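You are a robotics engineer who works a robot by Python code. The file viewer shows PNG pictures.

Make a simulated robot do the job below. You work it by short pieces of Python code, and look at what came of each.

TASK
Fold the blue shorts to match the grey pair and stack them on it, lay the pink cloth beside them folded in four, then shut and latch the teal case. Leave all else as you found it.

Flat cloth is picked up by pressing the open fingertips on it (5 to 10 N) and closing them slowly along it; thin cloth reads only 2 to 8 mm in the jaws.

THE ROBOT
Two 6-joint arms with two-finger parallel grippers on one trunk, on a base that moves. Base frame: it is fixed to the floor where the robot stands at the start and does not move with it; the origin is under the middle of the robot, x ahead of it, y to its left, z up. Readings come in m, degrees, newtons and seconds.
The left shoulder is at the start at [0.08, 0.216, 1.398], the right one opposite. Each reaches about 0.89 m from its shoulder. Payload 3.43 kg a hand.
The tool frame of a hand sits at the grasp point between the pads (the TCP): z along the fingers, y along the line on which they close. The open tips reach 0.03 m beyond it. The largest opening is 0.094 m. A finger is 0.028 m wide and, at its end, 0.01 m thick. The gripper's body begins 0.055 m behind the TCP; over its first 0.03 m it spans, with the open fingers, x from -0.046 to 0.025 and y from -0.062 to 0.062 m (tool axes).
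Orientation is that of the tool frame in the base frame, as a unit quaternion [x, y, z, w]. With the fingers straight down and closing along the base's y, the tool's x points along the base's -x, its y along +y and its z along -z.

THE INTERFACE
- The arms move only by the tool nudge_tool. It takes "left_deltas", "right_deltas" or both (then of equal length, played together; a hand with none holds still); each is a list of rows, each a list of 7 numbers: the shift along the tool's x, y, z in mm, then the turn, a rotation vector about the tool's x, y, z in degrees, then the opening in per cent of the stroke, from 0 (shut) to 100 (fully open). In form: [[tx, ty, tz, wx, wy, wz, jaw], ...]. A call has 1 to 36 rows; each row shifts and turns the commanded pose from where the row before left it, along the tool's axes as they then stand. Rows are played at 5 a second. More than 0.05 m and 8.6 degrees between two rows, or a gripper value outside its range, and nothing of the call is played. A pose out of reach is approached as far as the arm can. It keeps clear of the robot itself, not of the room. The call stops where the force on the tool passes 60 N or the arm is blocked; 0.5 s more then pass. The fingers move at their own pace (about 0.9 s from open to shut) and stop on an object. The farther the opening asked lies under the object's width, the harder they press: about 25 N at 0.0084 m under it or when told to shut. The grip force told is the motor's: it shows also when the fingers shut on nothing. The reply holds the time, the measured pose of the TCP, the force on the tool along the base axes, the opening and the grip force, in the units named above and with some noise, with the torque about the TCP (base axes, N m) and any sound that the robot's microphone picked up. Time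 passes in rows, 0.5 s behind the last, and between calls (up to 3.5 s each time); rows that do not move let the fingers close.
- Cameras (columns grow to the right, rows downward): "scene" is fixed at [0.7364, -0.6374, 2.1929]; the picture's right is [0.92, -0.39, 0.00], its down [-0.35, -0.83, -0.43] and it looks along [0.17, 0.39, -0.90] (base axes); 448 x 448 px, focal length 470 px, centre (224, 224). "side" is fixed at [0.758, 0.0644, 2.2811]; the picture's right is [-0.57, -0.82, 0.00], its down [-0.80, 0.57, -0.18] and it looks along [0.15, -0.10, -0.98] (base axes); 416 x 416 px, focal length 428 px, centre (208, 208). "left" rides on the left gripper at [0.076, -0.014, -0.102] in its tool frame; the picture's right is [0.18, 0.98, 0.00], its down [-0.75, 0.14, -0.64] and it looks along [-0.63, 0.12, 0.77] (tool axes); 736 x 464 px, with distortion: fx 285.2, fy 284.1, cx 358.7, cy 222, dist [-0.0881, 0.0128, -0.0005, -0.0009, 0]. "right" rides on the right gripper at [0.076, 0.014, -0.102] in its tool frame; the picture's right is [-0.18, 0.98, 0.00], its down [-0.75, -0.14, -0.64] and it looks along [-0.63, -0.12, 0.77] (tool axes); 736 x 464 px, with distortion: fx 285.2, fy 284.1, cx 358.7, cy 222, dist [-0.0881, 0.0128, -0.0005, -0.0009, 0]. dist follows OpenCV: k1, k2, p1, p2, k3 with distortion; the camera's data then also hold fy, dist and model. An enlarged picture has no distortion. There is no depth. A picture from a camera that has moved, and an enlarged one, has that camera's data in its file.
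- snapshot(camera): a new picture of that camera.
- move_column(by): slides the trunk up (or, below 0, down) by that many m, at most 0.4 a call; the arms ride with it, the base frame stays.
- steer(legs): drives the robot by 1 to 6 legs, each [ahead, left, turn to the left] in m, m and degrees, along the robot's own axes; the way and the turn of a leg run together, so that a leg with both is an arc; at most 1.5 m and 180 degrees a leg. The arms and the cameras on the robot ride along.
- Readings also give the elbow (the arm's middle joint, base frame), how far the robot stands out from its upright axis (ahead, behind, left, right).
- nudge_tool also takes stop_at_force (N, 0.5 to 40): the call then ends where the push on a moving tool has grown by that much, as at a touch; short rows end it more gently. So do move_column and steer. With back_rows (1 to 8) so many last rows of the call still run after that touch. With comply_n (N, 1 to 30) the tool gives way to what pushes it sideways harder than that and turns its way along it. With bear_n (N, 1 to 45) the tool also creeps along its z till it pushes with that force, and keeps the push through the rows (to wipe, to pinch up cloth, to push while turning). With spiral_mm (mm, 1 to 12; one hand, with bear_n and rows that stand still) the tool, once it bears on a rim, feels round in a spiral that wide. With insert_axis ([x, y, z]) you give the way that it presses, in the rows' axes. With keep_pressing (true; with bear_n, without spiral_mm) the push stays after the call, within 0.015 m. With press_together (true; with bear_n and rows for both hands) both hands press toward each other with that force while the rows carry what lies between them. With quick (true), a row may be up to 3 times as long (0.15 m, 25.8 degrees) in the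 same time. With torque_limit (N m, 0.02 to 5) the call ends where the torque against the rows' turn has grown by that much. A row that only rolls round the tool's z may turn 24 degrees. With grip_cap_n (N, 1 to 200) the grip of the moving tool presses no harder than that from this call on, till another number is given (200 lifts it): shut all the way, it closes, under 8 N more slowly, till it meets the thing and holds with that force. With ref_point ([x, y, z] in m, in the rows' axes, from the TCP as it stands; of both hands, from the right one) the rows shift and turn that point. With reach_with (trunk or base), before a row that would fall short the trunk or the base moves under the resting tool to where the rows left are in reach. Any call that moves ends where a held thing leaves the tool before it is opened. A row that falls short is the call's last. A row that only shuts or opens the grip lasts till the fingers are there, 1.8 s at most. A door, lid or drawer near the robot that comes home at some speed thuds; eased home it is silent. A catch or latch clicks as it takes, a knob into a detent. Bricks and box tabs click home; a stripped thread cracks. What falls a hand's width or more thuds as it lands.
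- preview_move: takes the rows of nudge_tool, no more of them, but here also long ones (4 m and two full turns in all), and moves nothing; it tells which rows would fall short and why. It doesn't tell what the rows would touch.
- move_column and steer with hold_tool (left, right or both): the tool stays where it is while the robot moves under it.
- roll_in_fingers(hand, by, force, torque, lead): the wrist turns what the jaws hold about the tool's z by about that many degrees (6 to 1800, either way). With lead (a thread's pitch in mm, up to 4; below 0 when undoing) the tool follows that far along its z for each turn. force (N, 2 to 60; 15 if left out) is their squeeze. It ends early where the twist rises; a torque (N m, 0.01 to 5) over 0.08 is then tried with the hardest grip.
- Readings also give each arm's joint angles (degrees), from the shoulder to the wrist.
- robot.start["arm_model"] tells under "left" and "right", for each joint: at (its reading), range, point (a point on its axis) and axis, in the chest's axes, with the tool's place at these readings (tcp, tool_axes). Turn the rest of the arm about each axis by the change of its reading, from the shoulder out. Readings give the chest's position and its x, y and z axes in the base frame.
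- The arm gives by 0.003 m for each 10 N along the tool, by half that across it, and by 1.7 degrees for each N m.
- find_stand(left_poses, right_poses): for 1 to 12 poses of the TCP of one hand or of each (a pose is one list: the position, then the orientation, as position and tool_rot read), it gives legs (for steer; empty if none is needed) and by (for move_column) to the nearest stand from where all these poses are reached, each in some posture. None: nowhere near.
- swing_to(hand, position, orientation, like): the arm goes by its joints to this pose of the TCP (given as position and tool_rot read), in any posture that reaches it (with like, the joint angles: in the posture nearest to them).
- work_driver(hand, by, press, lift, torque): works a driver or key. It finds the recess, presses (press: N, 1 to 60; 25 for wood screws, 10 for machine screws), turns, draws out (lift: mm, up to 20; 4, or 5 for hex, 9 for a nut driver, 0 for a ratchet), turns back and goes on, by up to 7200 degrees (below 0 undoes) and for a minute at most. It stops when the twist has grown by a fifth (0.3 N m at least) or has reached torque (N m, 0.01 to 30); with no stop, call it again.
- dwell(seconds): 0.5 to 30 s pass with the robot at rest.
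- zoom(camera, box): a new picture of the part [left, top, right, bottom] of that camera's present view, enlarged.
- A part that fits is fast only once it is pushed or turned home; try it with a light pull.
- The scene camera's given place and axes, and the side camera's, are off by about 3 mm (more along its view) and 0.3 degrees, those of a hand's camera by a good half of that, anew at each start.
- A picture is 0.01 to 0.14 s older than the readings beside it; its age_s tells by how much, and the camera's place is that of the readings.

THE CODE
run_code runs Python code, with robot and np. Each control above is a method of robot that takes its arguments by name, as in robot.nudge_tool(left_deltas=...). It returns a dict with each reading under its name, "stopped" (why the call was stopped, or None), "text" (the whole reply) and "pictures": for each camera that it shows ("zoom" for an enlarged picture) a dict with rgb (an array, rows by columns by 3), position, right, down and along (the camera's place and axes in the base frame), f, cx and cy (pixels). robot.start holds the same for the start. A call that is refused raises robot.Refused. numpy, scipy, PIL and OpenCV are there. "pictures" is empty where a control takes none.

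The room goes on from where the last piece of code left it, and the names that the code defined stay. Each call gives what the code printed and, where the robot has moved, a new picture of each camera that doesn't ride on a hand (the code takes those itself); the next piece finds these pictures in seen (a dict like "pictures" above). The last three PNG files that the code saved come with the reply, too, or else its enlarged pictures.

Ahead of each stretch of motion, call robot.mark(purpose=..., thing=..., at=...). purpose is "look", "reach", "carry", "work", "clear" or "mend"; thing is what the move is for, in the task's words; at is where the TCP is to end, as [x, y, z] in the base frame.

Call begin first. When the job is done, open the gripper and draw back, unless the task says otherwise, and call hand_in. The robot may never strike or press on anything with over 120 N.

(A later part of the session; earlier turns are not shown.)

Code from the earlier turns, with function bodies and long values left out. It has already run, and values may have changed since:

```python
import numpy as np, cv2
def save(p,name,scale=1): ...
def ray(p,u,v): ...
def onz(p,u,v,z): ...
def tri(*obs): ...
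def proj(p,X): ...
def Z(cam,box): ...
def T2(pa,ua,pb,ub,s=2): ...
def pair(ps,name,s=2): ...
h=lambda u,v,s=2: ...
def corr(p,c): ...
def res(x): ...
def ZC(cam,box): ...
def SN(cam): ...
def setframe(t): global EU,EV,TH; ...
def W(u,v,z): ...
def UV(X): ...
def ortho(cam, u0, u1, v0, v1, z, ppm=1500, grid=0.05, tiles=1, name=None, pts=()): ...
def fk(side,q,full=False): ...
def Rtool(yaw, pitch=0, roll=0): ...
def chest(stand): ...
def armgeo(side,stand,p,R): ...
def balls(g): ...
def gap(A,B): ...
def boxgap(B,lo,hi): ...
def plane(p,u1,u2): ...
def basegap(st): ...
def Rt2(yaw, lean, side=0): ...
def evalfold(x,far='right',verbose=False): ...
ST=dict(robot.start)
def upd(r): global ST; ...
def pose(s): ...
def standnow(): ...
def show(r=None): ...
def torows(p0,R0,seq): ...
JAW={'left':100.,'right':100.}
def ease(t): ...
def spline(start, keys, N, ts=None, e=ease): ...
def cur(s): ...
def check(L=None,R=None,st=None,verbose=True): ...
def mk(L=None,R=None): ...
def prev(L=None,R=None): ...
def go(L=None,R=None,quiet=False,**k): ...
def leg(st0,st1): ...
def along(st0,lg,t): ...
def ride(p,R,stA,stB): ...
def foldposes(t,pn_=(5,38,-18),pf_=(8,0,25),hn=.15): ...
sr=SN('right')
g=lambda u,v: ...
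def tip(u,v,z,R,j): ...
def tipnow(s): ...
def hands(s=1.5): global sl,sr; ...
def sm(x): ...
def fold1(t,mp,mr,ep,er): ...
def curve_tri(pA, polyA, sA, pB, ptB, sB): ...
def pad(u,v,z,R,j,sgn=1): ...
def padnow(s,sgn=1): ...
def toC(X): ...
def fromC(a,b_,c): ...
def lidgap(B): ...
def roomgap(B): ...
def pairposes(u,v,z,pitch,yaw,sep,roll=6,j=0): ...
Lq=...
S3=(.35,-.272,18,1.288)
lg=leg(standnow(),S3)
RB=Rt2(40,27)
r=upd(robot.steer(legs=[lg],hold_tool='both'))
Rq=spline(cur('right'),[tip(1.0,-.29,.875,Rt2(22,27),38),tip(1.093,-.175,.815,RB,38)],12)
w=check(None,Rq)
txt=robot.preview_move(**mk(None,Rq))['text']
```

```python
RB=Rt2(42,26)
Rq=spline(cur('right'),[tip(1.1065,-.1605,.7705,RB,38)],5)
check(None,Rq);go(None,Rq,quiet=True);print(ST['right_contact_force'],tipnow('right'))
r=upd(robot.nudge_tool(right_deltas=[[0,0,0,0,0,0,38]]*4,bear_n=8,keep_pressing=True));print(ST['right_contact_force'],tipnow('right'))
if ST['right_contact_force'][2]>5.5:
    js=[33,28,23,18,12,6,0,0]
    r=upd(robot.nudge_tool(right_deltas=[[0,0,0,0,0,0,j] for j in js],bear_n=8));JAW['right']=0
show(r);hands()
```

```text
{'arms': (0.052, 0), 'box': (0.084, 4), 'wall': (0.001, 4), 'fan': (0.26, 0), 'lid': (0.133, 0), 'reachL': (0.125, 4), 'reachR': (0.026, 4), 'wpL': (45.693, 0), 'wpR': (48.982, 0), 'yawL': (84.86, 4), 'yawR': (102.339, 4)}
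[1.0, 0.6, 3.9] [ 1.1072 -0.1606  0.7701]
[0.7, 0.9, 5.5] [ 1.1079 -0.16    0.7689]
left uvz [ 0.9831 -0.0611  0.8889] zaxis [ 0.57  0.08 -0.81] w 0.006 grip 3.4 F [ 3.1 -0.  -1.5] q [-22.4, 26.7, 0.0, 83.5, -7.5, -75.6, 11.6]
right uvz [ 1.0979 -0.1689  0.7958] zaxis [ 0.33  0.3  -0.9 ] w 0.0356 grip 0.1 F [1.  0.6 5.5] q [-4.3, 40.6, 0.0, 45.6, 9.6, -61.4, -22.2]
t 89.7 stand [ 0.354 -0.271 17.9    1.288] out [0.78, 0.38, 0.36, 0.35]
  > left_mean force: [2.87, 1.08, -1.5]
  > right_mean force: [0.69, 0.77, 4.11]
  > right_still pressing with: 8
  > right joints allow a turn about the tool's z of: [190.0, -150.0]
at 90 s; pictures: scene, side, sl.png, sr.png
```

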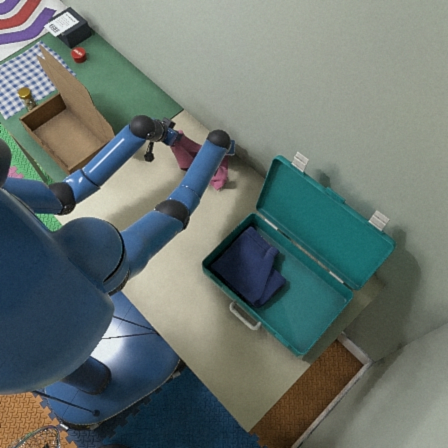

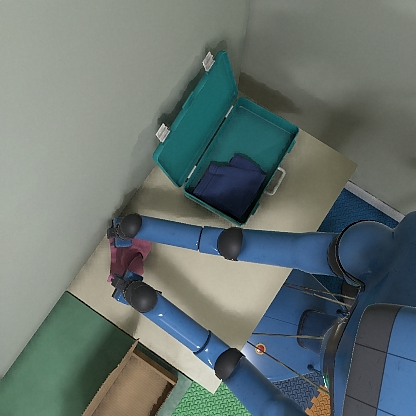

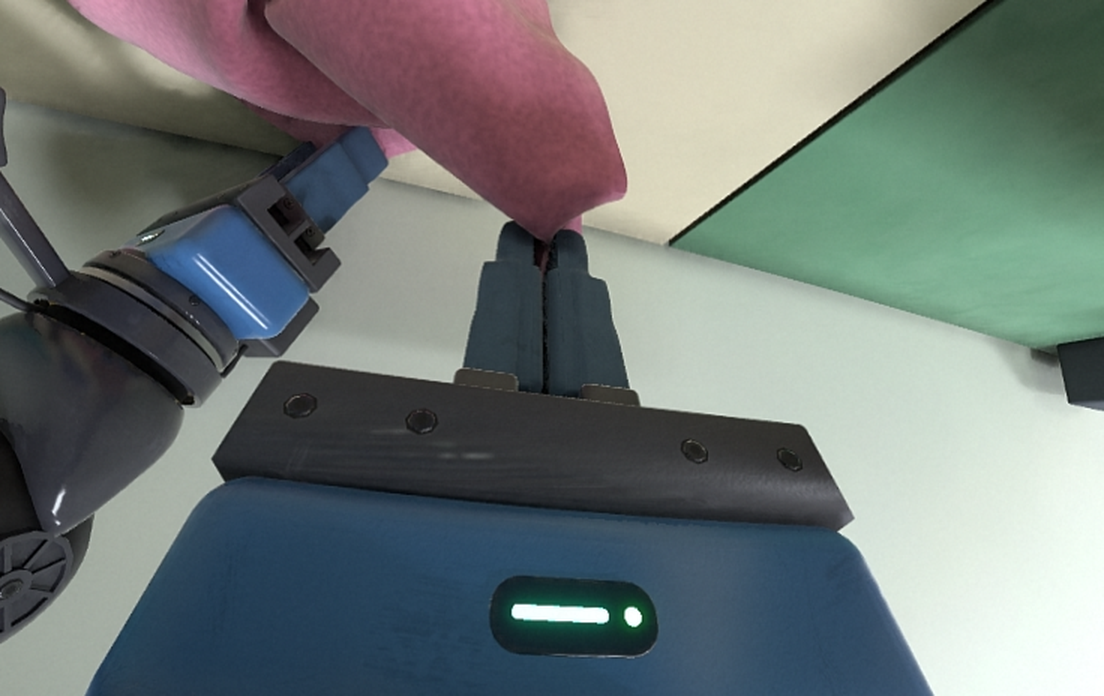

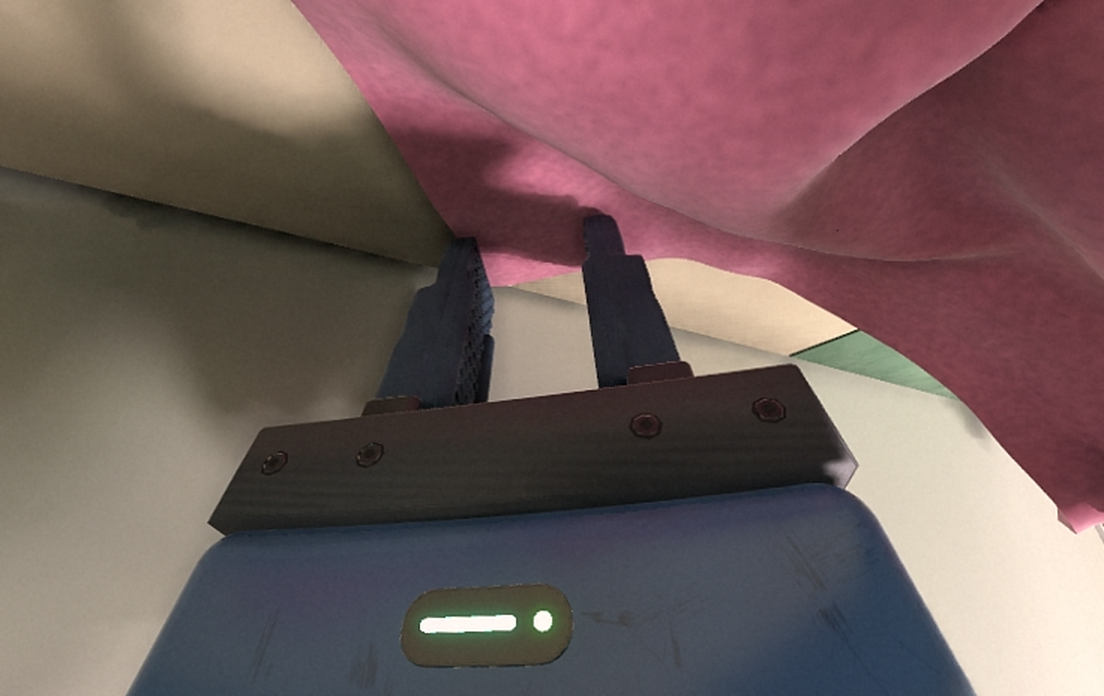

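```python
js=[38,38,38,38,33,28,23,18,12,6,0,0]
r=upd(robot.nudge_tool(right_deltas=[[0,0,0,0,0,0,j] for j in js],bear_n=10));JAW['right']=0
show(r);print(tipnow('right'),tipnow('left'));hands()
```

```text
left uvz [ 0.9828 -0.0615  0.8889] zaxis [ 0.58  0.08 -0.81] w 0.006 grip 3.2 F [ 4.5 -1.  -2. ] q [-22.4, 26.7, 0.0, 83.4, -7.4, -75.5, 11.6]
right uvz [ 1.1007 -0.1664  0.7955] zaxis [ 0.33  0.3  -0.9 ] w 0.0076 grip 23.1 F [-0.   0.4  9.7] q [-4.3, 41.8, 0.0, 43.2, 9.9, -60.3, -22.6]
t 94.0 stand [ 0.354 -0.271 17.9    1.288] out [0.77, 0.38, 0.36, 0.35]
  > left_mean force: [3.48, 0.94, -1.81]
  > right_mean force: [-0.58, 0.23, 10.15]
  > right joints allow a turn about the tool's z of: [190.0, -150.0]
[ 1.1106 -0.1574  0.7686] [ 1.0001 -0.0589  0.8645]
at 94 s; pictures: scene, side, sl.png, sr.png
```

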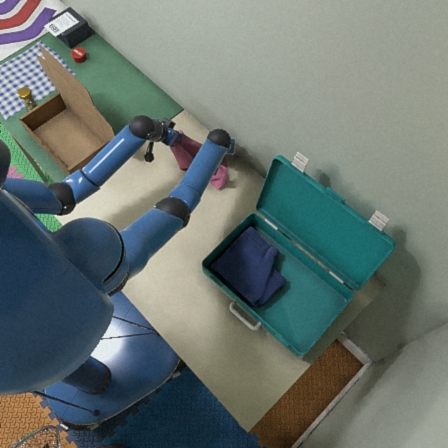

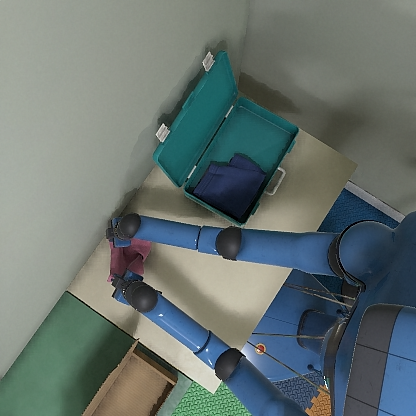

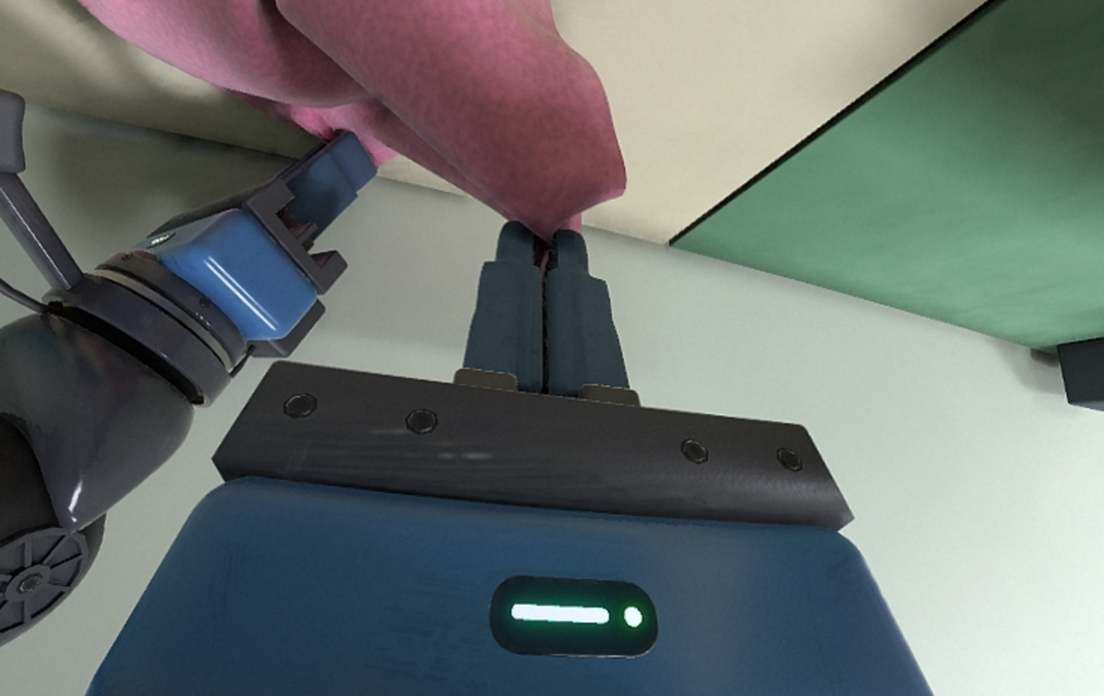

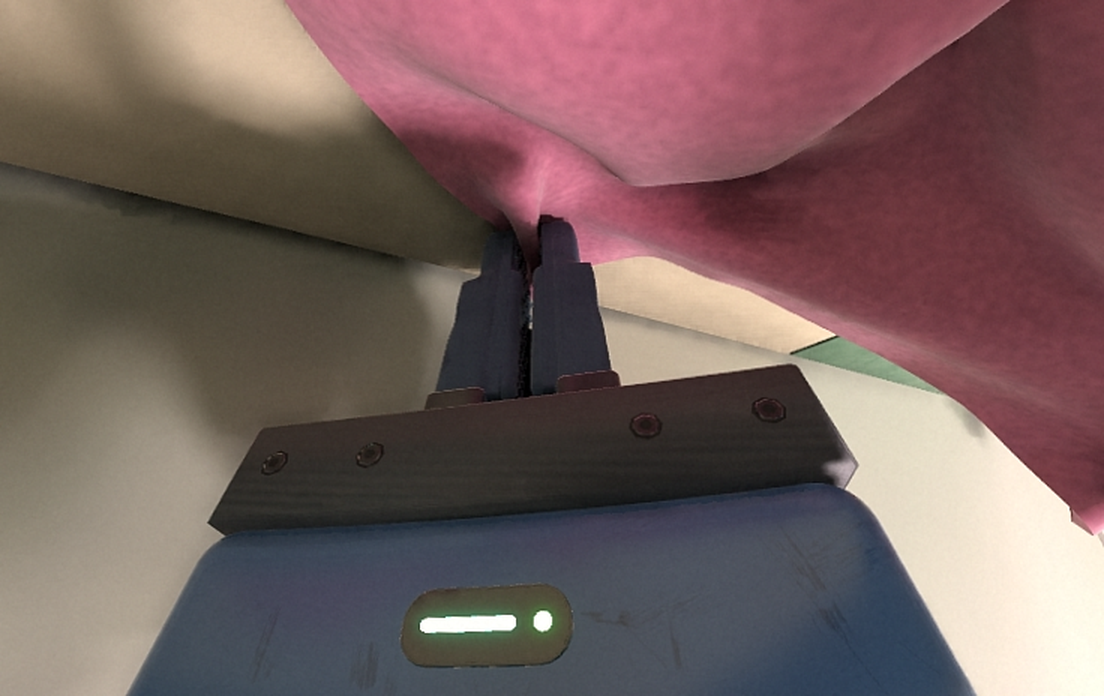

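```python
def edgeposes(u,v,z,lean,yaw,sep,j=0,dz=0):
    a=np.radians(yaw);R=Rt2(yaw,lean)
    return tip(u-sep/2*np.sin(a),v+sep/2*np.cos(a),z+dz,R,j),tip(u+sep/2*np.sin(a),v-sep/2*np.cos(a),z-dz,R,j)
def pairpath(K,N,sep=None,**k):
    Lq=spline(cur('left'),[x[0] for x in K],N,**k);Rq=spline(cur('right'),[x[1] for x in K],N,**k)
    if sep:
        for i in range(N):
            pl=Lq[i][0]+Lq[i][1][:,2]*.03;pr=Rq[i][0]+Rq[i][1][:,2]*.03;d=pl-pr;n=np.linalg.norm(d)
            s_=sep(i/(N-1)) if callable(sep) else sep
            c=d/n*(s_-n)/2;Lq[i]=(Lq[i][0]+c,*Lq[i][1:]);Rq[i]=(Rq[i][0]-c,*Rq[i][1:])
    return Lq,Rq
K=[edgeposes(1.03,-.13,.905,40,32,.174,dz=.015),edgeposes(.985,-.17,1.0,50,20,.174),edgeposes(.965,-.19,1.07,56,15,.174)]
Lq,Rq=pairpath(K,16,sep=.174,ts=[0,.38,.75,1])
w=check(Lq,Rq);txt=robot.preview_move(**mk(Lq,Rq))['text'];print(txt)
if txt.startswith('every') and w['arms'][0]>.02:
    robot.mark(purpose='work',thing='pink cloth',at=[float(x) for x in Rq[-1][0]])
    go(Lq,Rq);hands()
    a=ZC('scene',[140,100,270,230]);b=ZC('side',[100,190,220,310]);pair([a,b],'p1.png')
```

```text
{'arms': (0.034, 8), 'box': (0.088, 0), 'wall': (0.0, 0), 'fan': (0.26, 13), 'lid': (0.106, 8), 'reachL': (0.127, 0), 'reachR': (0.03, 0), 'wpL': (30.501, 15), 'wpR': (28.495, 15), 'yawL': (72.624, 15), 'yawR': (102.212, 15)}
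every row is in reach
left uvz [ 0.9196 -0.1126  1.0864] zaxis [ 0.8   0.21 -0.56] w 0.0056 grip 2.8 F [ 3.5  0.2 -2.7] q [-34.4, 24.9, 0.0, 117.0, -25.2, -90.3, 18.6]
right uvz [ 0.9633 -0.2795  1.0817] zaxis [ 0.8   0.21 -0.56] w 0.0072 grip 21.7 F [3.1 0.5 0. ] q [-4.7, 15.1, 0.0, 132.9, -7.0, -92.5, 4.0]
t 97.7 stand [ 0.354 -0.271 17.9    1.288] out [0.62, 0.38, 0.36, 0.35]
  > left joints allow a turn about the tool's z of: [190.0, -150.0]
  > right joints allow a turn about the tool's z of: [160.0, -170.0]
at 101 s; pictures: scene, side, sl.png, sr.png, p1.png
```

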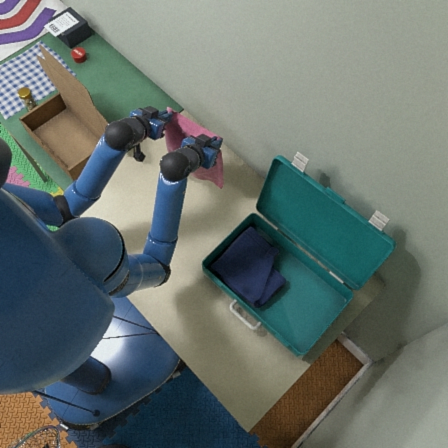

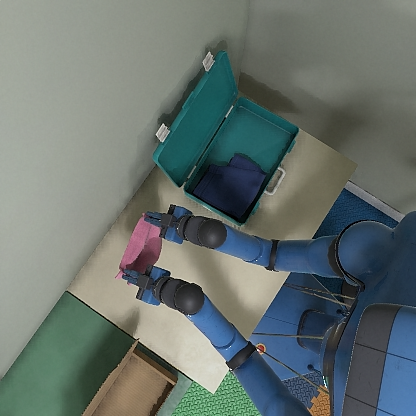

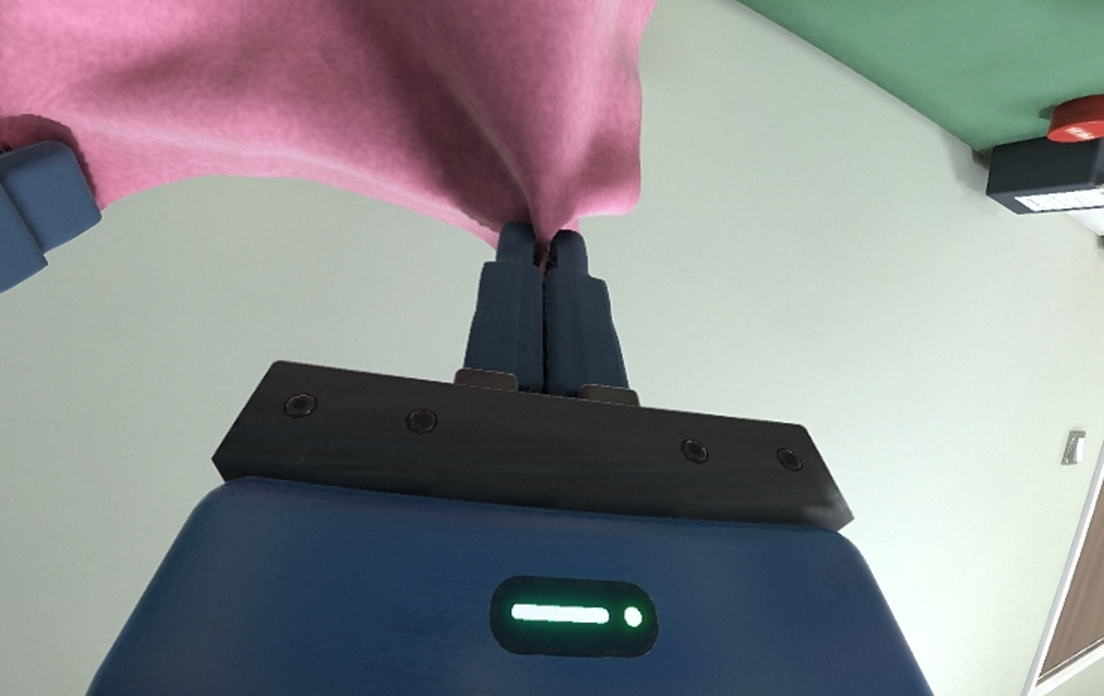

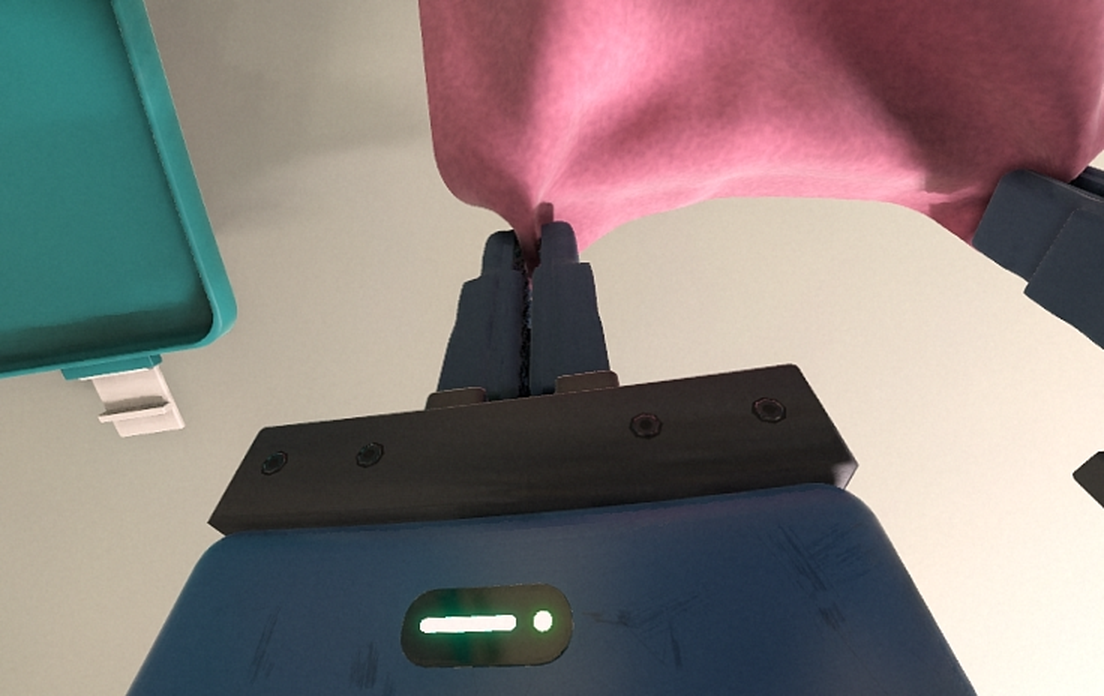

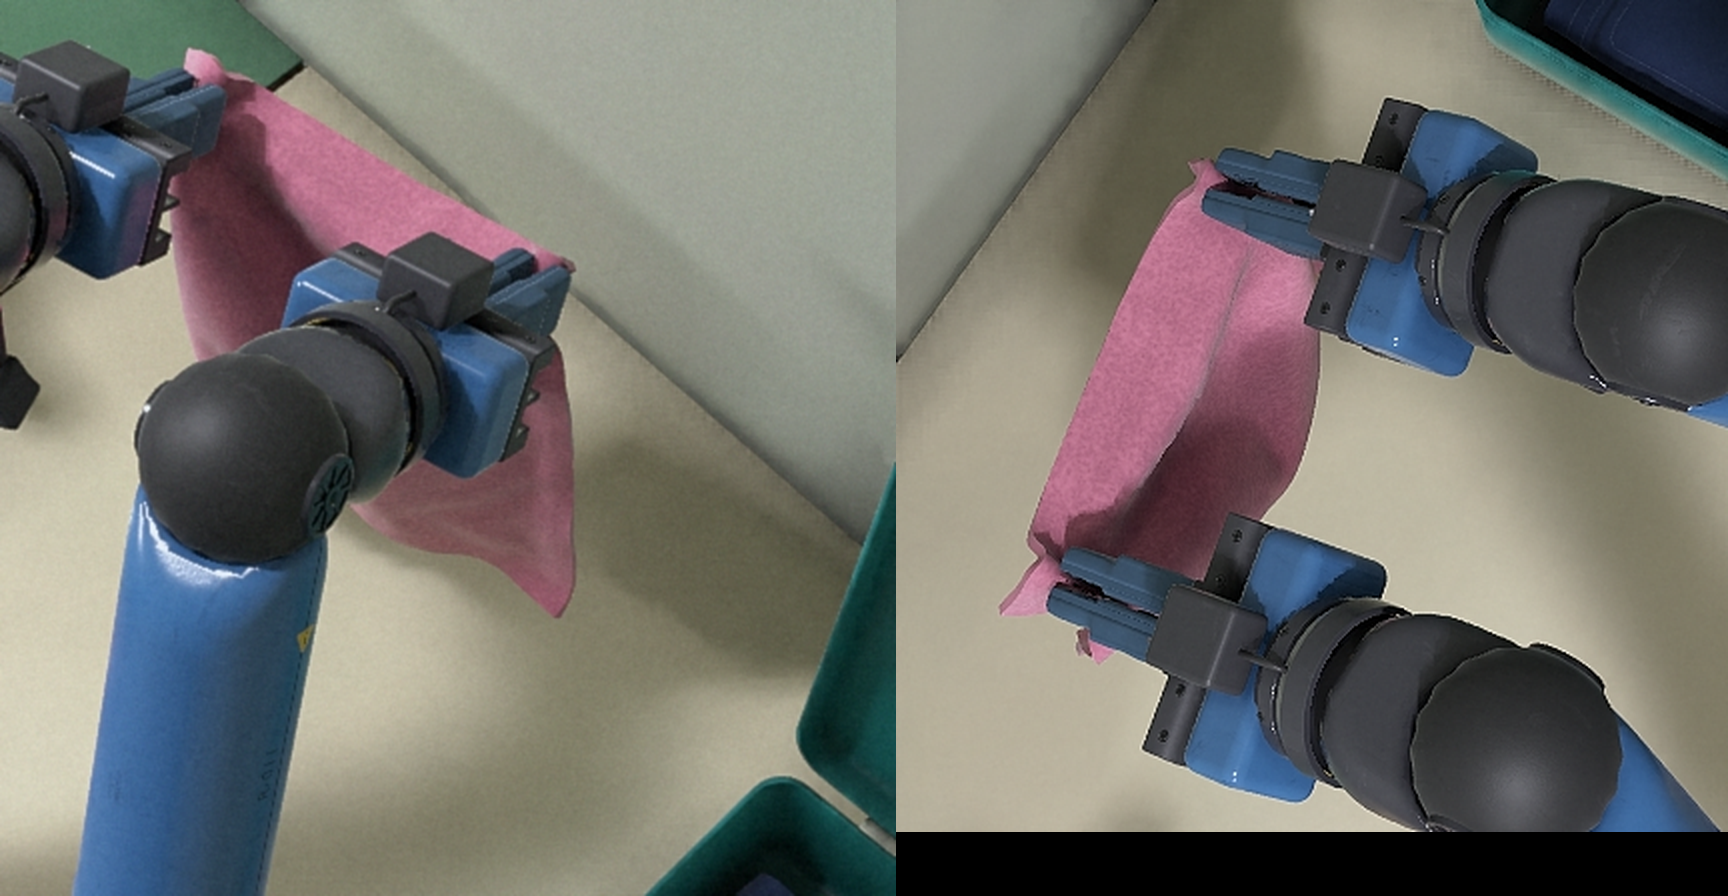

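```python
Bc=tri((a,*h(574,265)),(b,*h(1190-896,162)))[0];Ac=tri((a,*h(190,48)),(b,*h(1000-896,613)))[0];print(UV(Bc),UV(Ac),tipnow('left'),tipnow('right'))
for z in(.78,.80,.82,.84,.86):
    X=onz(a,*h(557,617),z);print(UV(X),np.linalg.norm(X-Bc))
l1=Z('left',[0,0,300,190]);r1=Z('right',[250,0,736,200])
a2=ZC('scene',[195,150,245,200]);b2=ZC('side',[112,255,147,290]);pair([a2,b2],'p1.png')
```

```text
[ 1.0077 -0.2742  1.0614] [ 0.9627 -0.0804  1.0683] [ 0.9436 -0.1062  1.0696] [ 0.9872 -0.2733  1.0648]
[ 0.9919 -0.2762  0.78  ] 0.28183315823677624
[ 0.9843 -0.2845  0.8   ] 0.26262337726223806
[ 0.9768 -0.2927  0.82  ] 0.2440516089042436
[ 0.9693 -0.3009  0.84  ] 0.22627500448368956
[ 0.9617 -0.3092  0.86  ] 0.2094960806808936
at 101 s; pictures: p1.png
```

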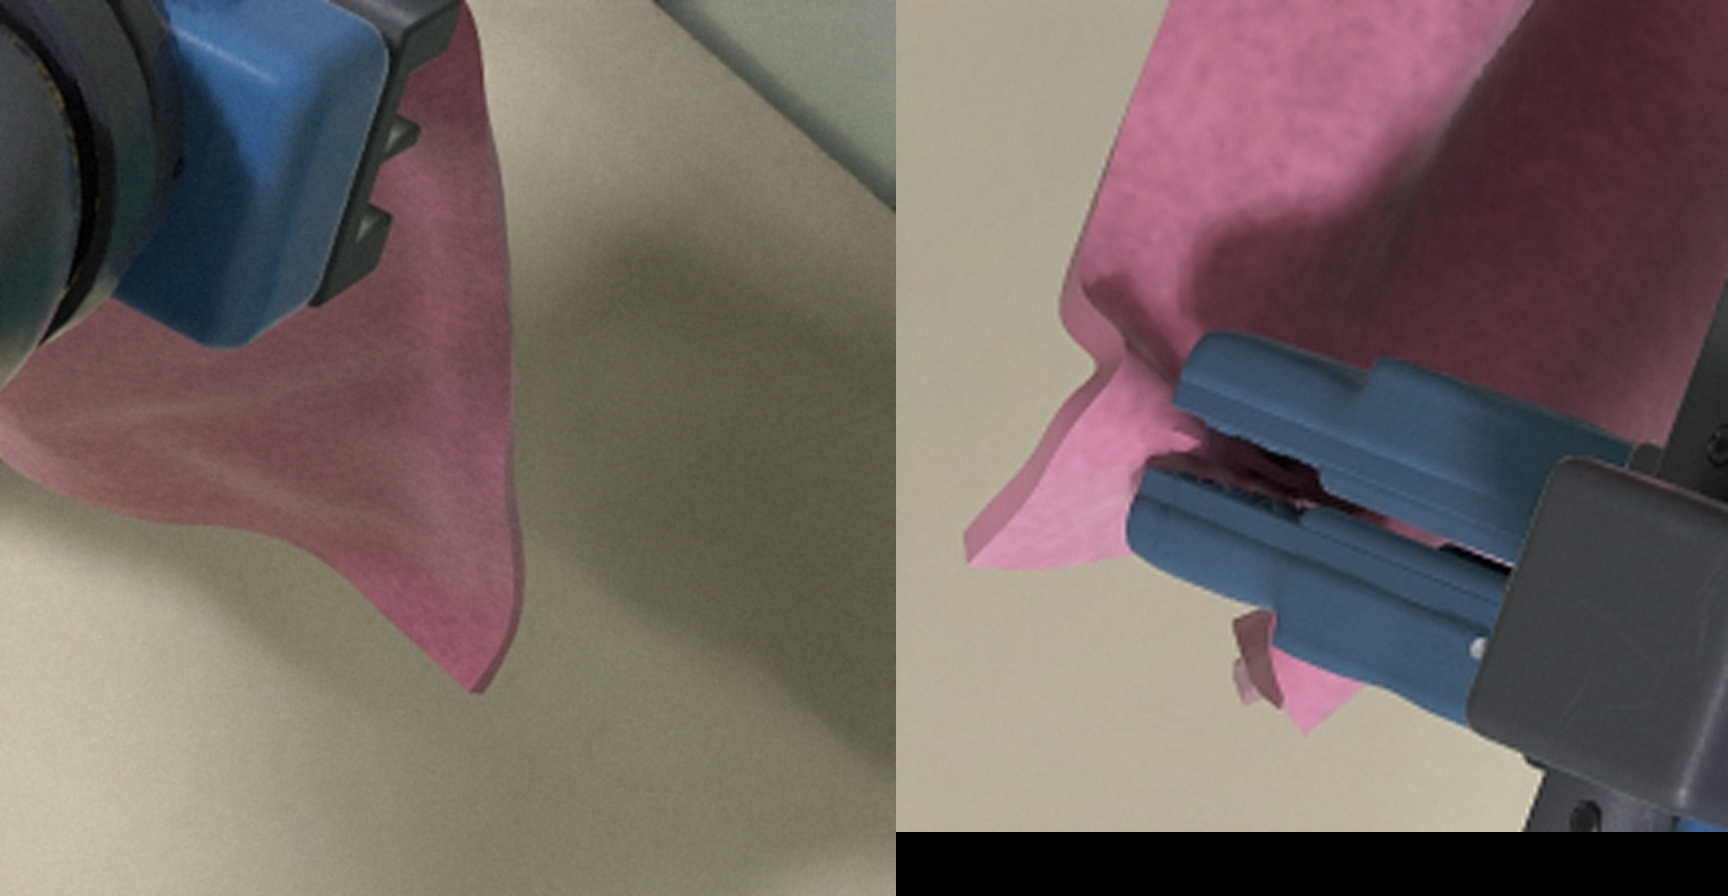

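```python
YW=12;dd=np.array([np.cos(np.radians(YW)),np.sin(np.radians(YW))]);O=np.array([.965,-.19])
def ep(s,z,lean,j=0,sep=.174): q=O+s*dd;return edgeposes(q[0],q[1],z,lean,YW,sep,j)
K=[ep(.045,1.035,56),ep(.045,1.005,56),ep(-.01,.975,56),ep(-.08,.925,54),ep(-.15,.872,50),ep(-.185,.855,48)]
Lq,Rq=pairpath(K,20,sep=.174)
w=check(Lq,Rq);txt=robot.preview_move(**mk(Lq,Rq))['text'];print(txt)
if txt.startswith('every') and w['arms'][0]>.02:
    robot.mark(purpose='work',thing='pink cloth',at=[float(x) for x in Rq[-1][0]])
    go(Lq,Rq);hands();print(tipnow('left'),tipnow('right'))
    ortho('side',0.72,1.10,-0.42,0.02,0.765,ppm=2600,grid=0.02,tiles=2,name='o2.png')
```

```text
{'arms': (0.034, 19), 'box': (0.107, 7), 'wall': (0.105, 4), 'fan': (0.082, 19), 'lid': (0.107, 5), 'reachL': (0.21, 5), 'reachR': (0.28, 5), 'wpL': (31.71, 0), 'wpR': (30.027, 0), 'yawL': (58.147, 19), 'yawR': (88.035, 19)}
every row is in reach
left uvz [ 0.7443 -0.1475  0.8752] zaxis [ 0.72  0.16 -0.67] w 0.0056 grip 3.1 F [ 2.5  0.7 -3.7] q [-48.8, -11.2, 0.0, 123.8, -31.5, -76.0, 40.1]
right uvz [ 0.7806 -0.3189  0.8743] zaxis [ 0.73  0.16 -0.66] w 0.0072 grip 21.6 F [ 1.9 -0.5  2.6] q [-18.3, -29.6, 0.0, 136.3, -20.4, -62.4, 26.8]
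t 105.6 stand [ 0.354 -0.271 17.9    1.288] out [0.44, 0.38, 0.36, 0.35]
  > left joints allow a turn about the tool's z of: [210.0, -130.0]
  > right joints allow a turn about the tool's z of: [140.0, -190.0]
[ 0.7661 -0.1427  0.8551] [ 0.8026 -0.314   0.8544]
at 106 s; pictures: scene, side, sl.png, sr.png, o2.png
```

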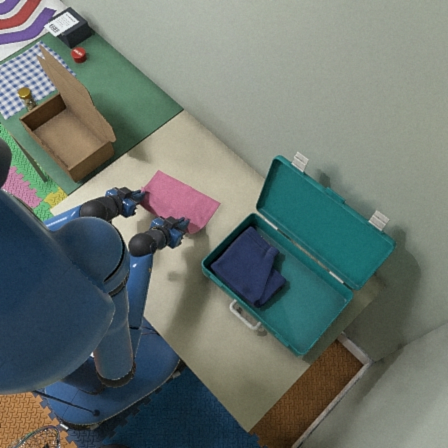

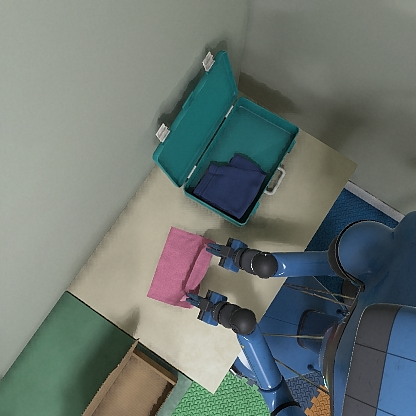

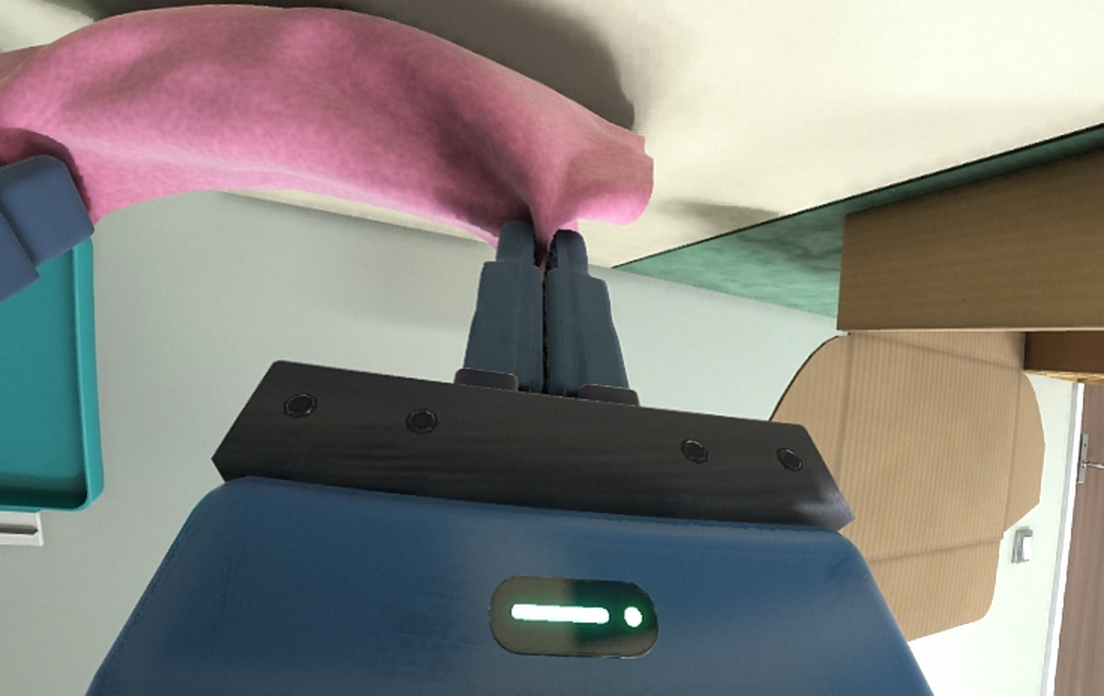

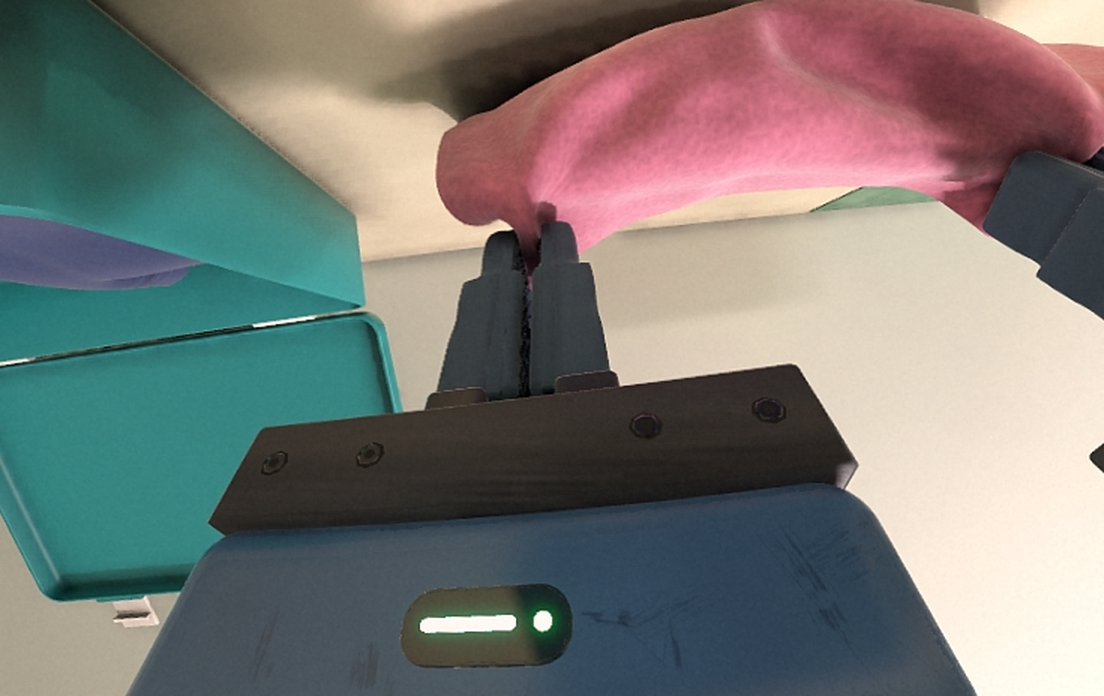

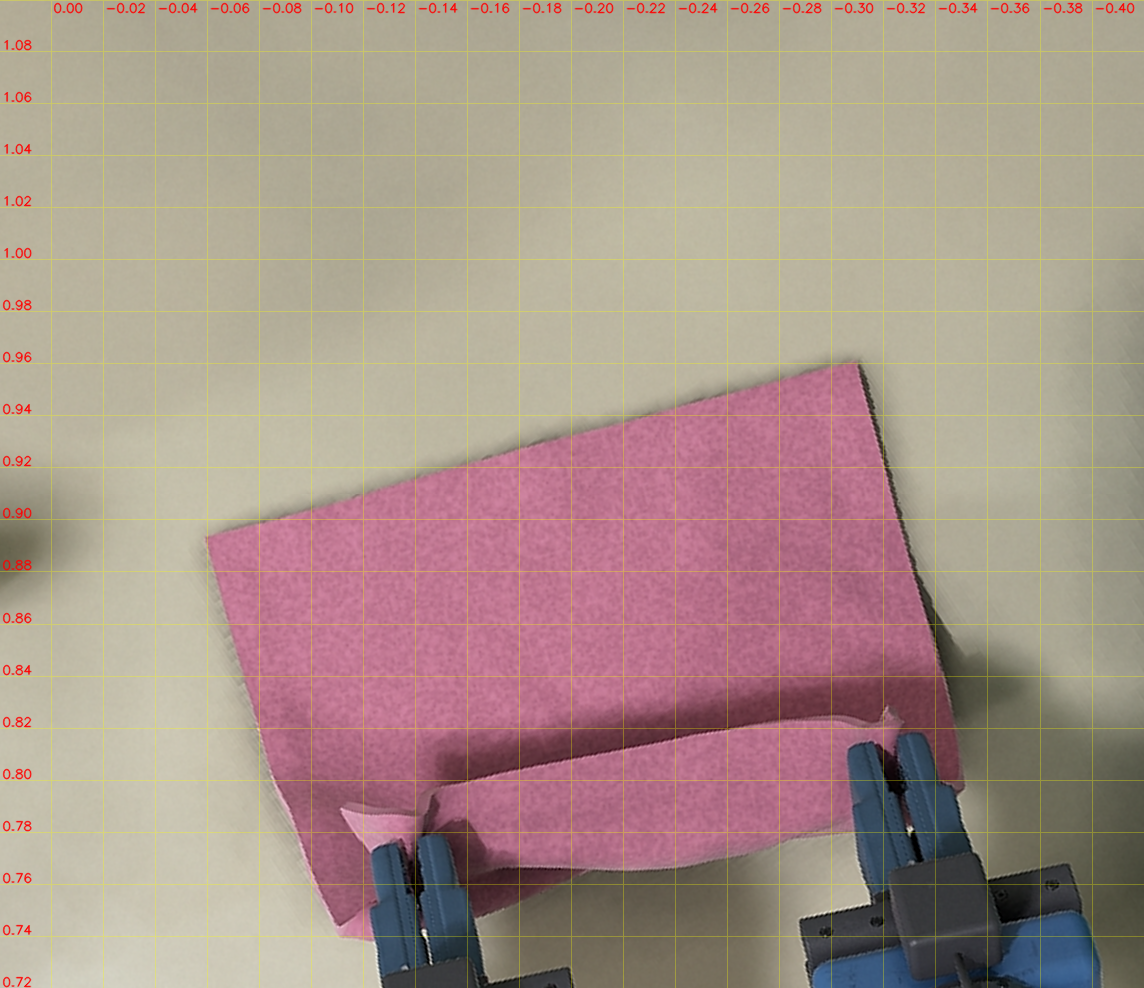

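```python
YW=15.2;dd=np.array([np.cos(np.radians(YW)),np.sin(np.radians(YW))]);O=np.array([.911,-.194])
K=[ep(-.09,.853,42),ep(-.05,.835,35),ep(-.018,.806,29),ep(-.004,.783,26)]
Lq,Rq=pairpath(K,13,sep=.174)
w=check(Lq,Rq);txt=robot.preview_move(**mk(Lq,Rq))['text'];print(txt)
if txt.startswith('every') and w['arms'][0]>.02:
    robot.mark(purpose='work',thing='pink cloth',at=[float(x) for x in Rq[-1][0]])
    go(Lq,Rq);hands();print(tipnow('left'),tipnow('right'))
    ortho('side',0.72,1.02,-0.40,0.0,0.767,ppm=3000,grid=0.02,tiles=2,name='o2.png')
```

```text
{'arms': (0.034, 3), 'box': (0.107, 12), 'wall': (0.196, 12), 'fan': (0.086, 0), 'lid': (0.108, 12), 'reachL': (0.157, 12), 'reachR': (0.212, 12), 'wpL': (36.421, 7), 'wpR': (37.977, 9), 'yawL': (58.758, 0), 'yawR': (89.359, 0)}
every row is in reach
left uvz [ 0.8716 -0.1148  0.8094] zaxis [ 0.42  0.11 -0.9 ] w 0.0056 grip 3.6 F [ 1.6  0.8 -1. ] q [-31.1, 13.3, 0.0, 92.4, -11.9, -82.6, 27.0]
right uvz [ 0.9177 -0.2823  0.8099] zaxis [ 0.42  0.11 -0.9 ] w 0.0072 grip 21.7 F [2.4 0.4 1. ] q [-5.3, 2.7, 0.0, 106.1, -3.9, -83.5, 8.0]
t 108.8 stand [ 0.354 -0.271 17.9    1.288] out [0.57, 0.38, 0.36, 0.35]
  > left joints allow a turn about the tool's z of: [200.0, -140.0]
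  > right joints allow a turn about the tool's z of: [160.0, -180.0]
[ 0.8842 -0.1114  0.7824] [ 0.9302 -0.279   0.7828]
at 109 s; pictures: scene, side, sl.png, sr.png, o2.png
```

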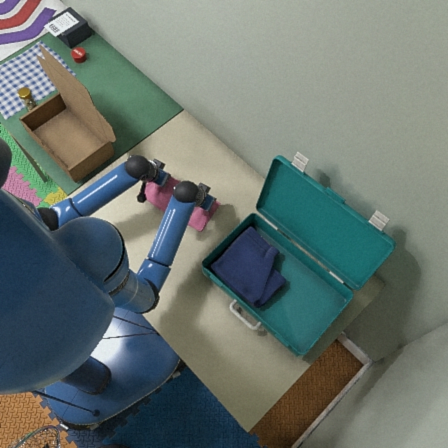

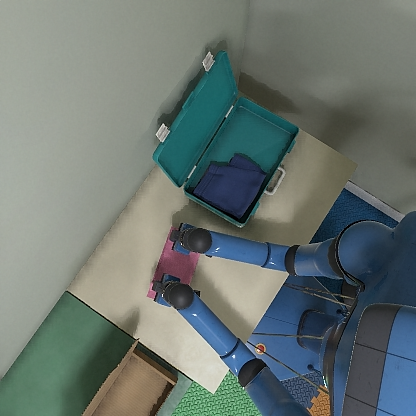

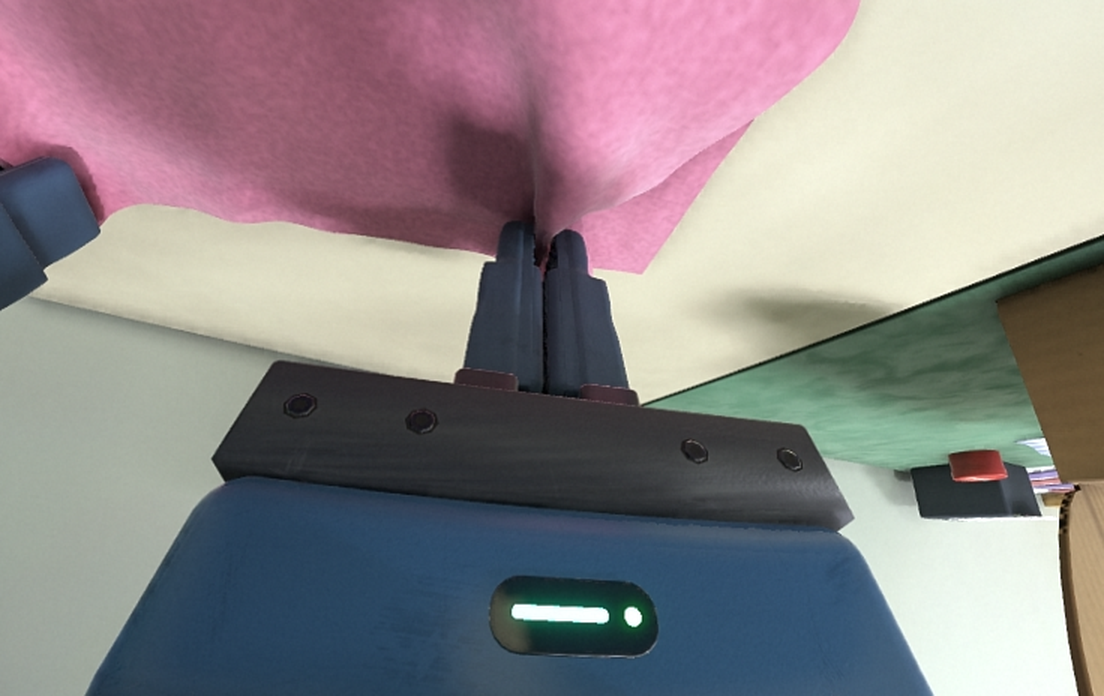

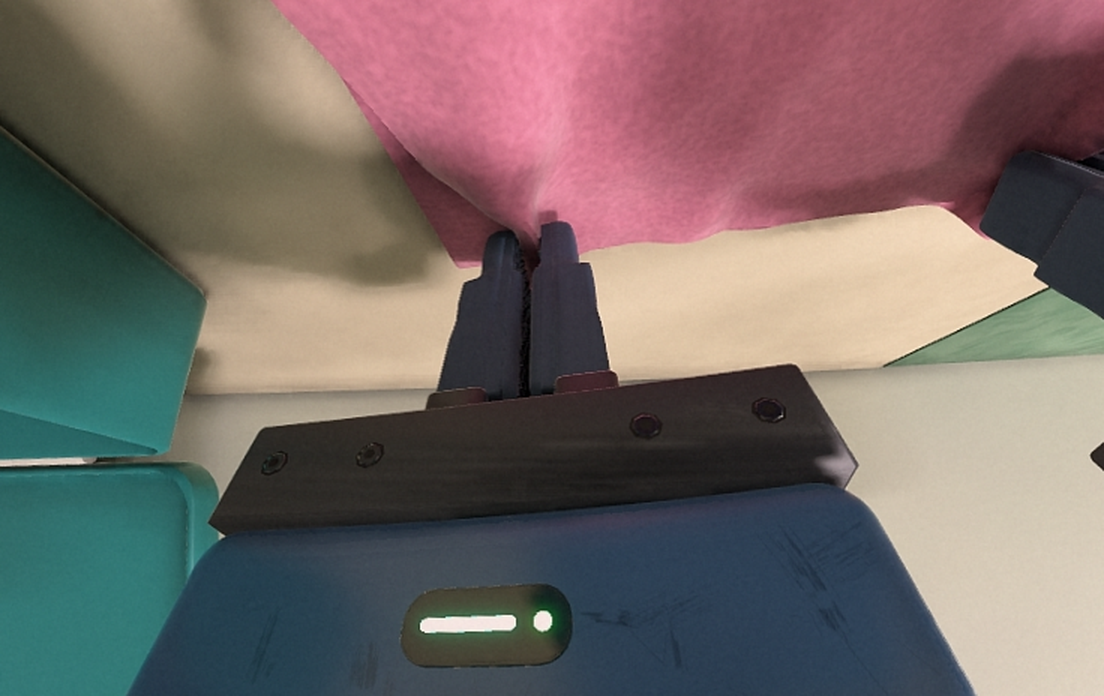

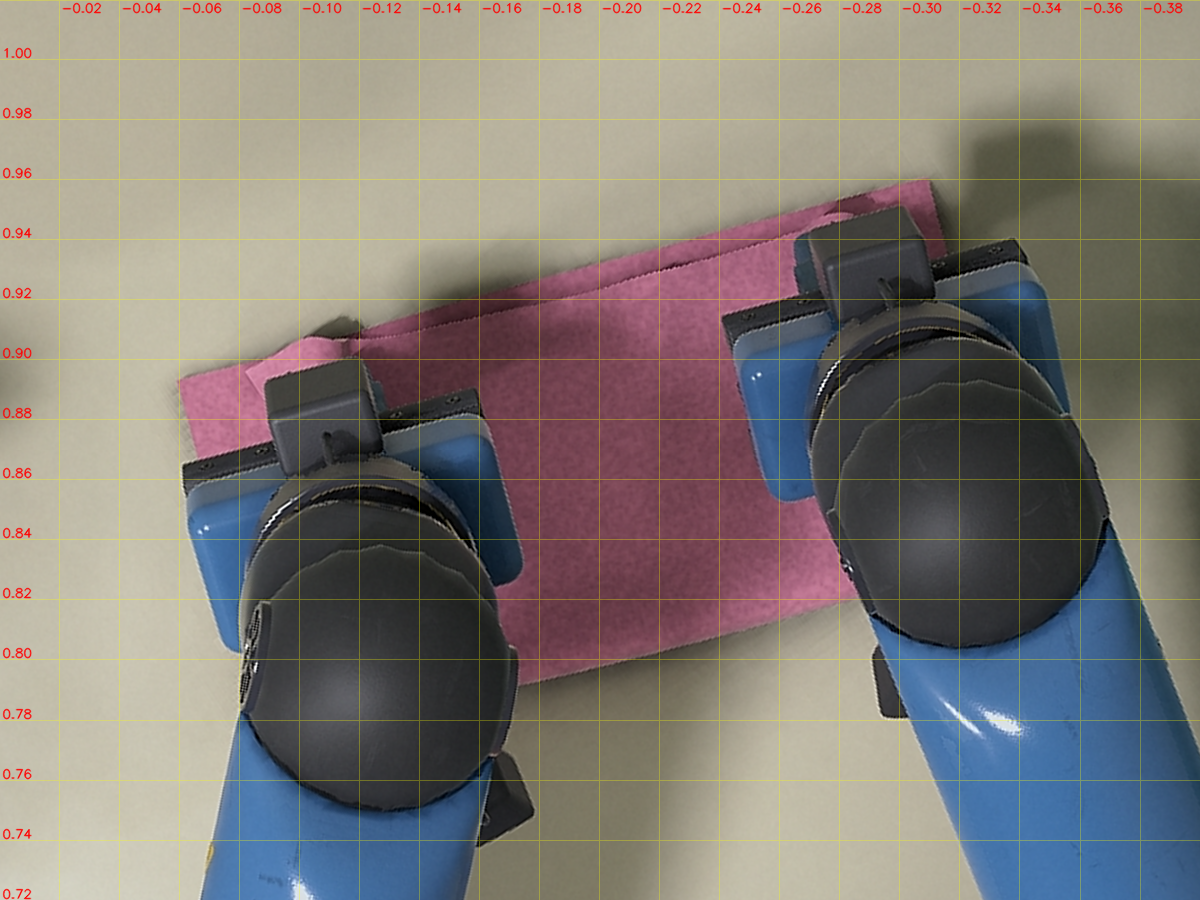

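```python
K=[ep(.003,.7755,25)]
Lq,Rq=pairpath(K,3,sep=.174)
go(Lq,Rq,quiet=True)
robot.mark(purpose='clear',thing='pink cloth',at=[float(x) for x in ep(-.01,.83,20)[1][0]])
K=[ep(.003,.778,25,j=45,sep=.184),ep(0,.80,23,j=52,sep=.186),ep(-.01,.835,20,j=52,sep=.19)]
Lq,Rq=pairpath(K,8,ts=[0,.45,.72,1],e=lambda t:t)
go(Lq,Rq);hands()
ortho('side',0.72,1.02,-0.40,0.0,0.767,ppm=3000,grid=0.02,tiles=2,name='o2.png')
```

```text
left uvz [ 0.8664 -0.1074  0.8618] zaxis [ 0.33  0.09 -0.94] w 0.0496 grip 0.0 F [ 1.1  0.9 -1.7] q [-29.2, 17.3, 0.0, 97.9, -8.8, -97.2, 23.4]
right uvz [ 0.9163 -0.2914  0.8624] zaxis [ 0.33  0.09 -0.94] w 0.0492 grip 0.1 F [1.1 0.3 2.7] q [-3.6, 7.4, 0.0, 111.6, -2.4, -99.0, 5.9]
t 112.2 stand [ 0.354 -0.271 17.9    1.288] out [0.56, 0.38, 0.36, 0.35]
  > left joints allow a turn about the tool's z of: [190.0, -140.0]
  > right joints allow a turn about the tool's z of: [160.0, -170.0]
at 112 s; pictures: scene, side, sl.png, sr.png, o2.png
```

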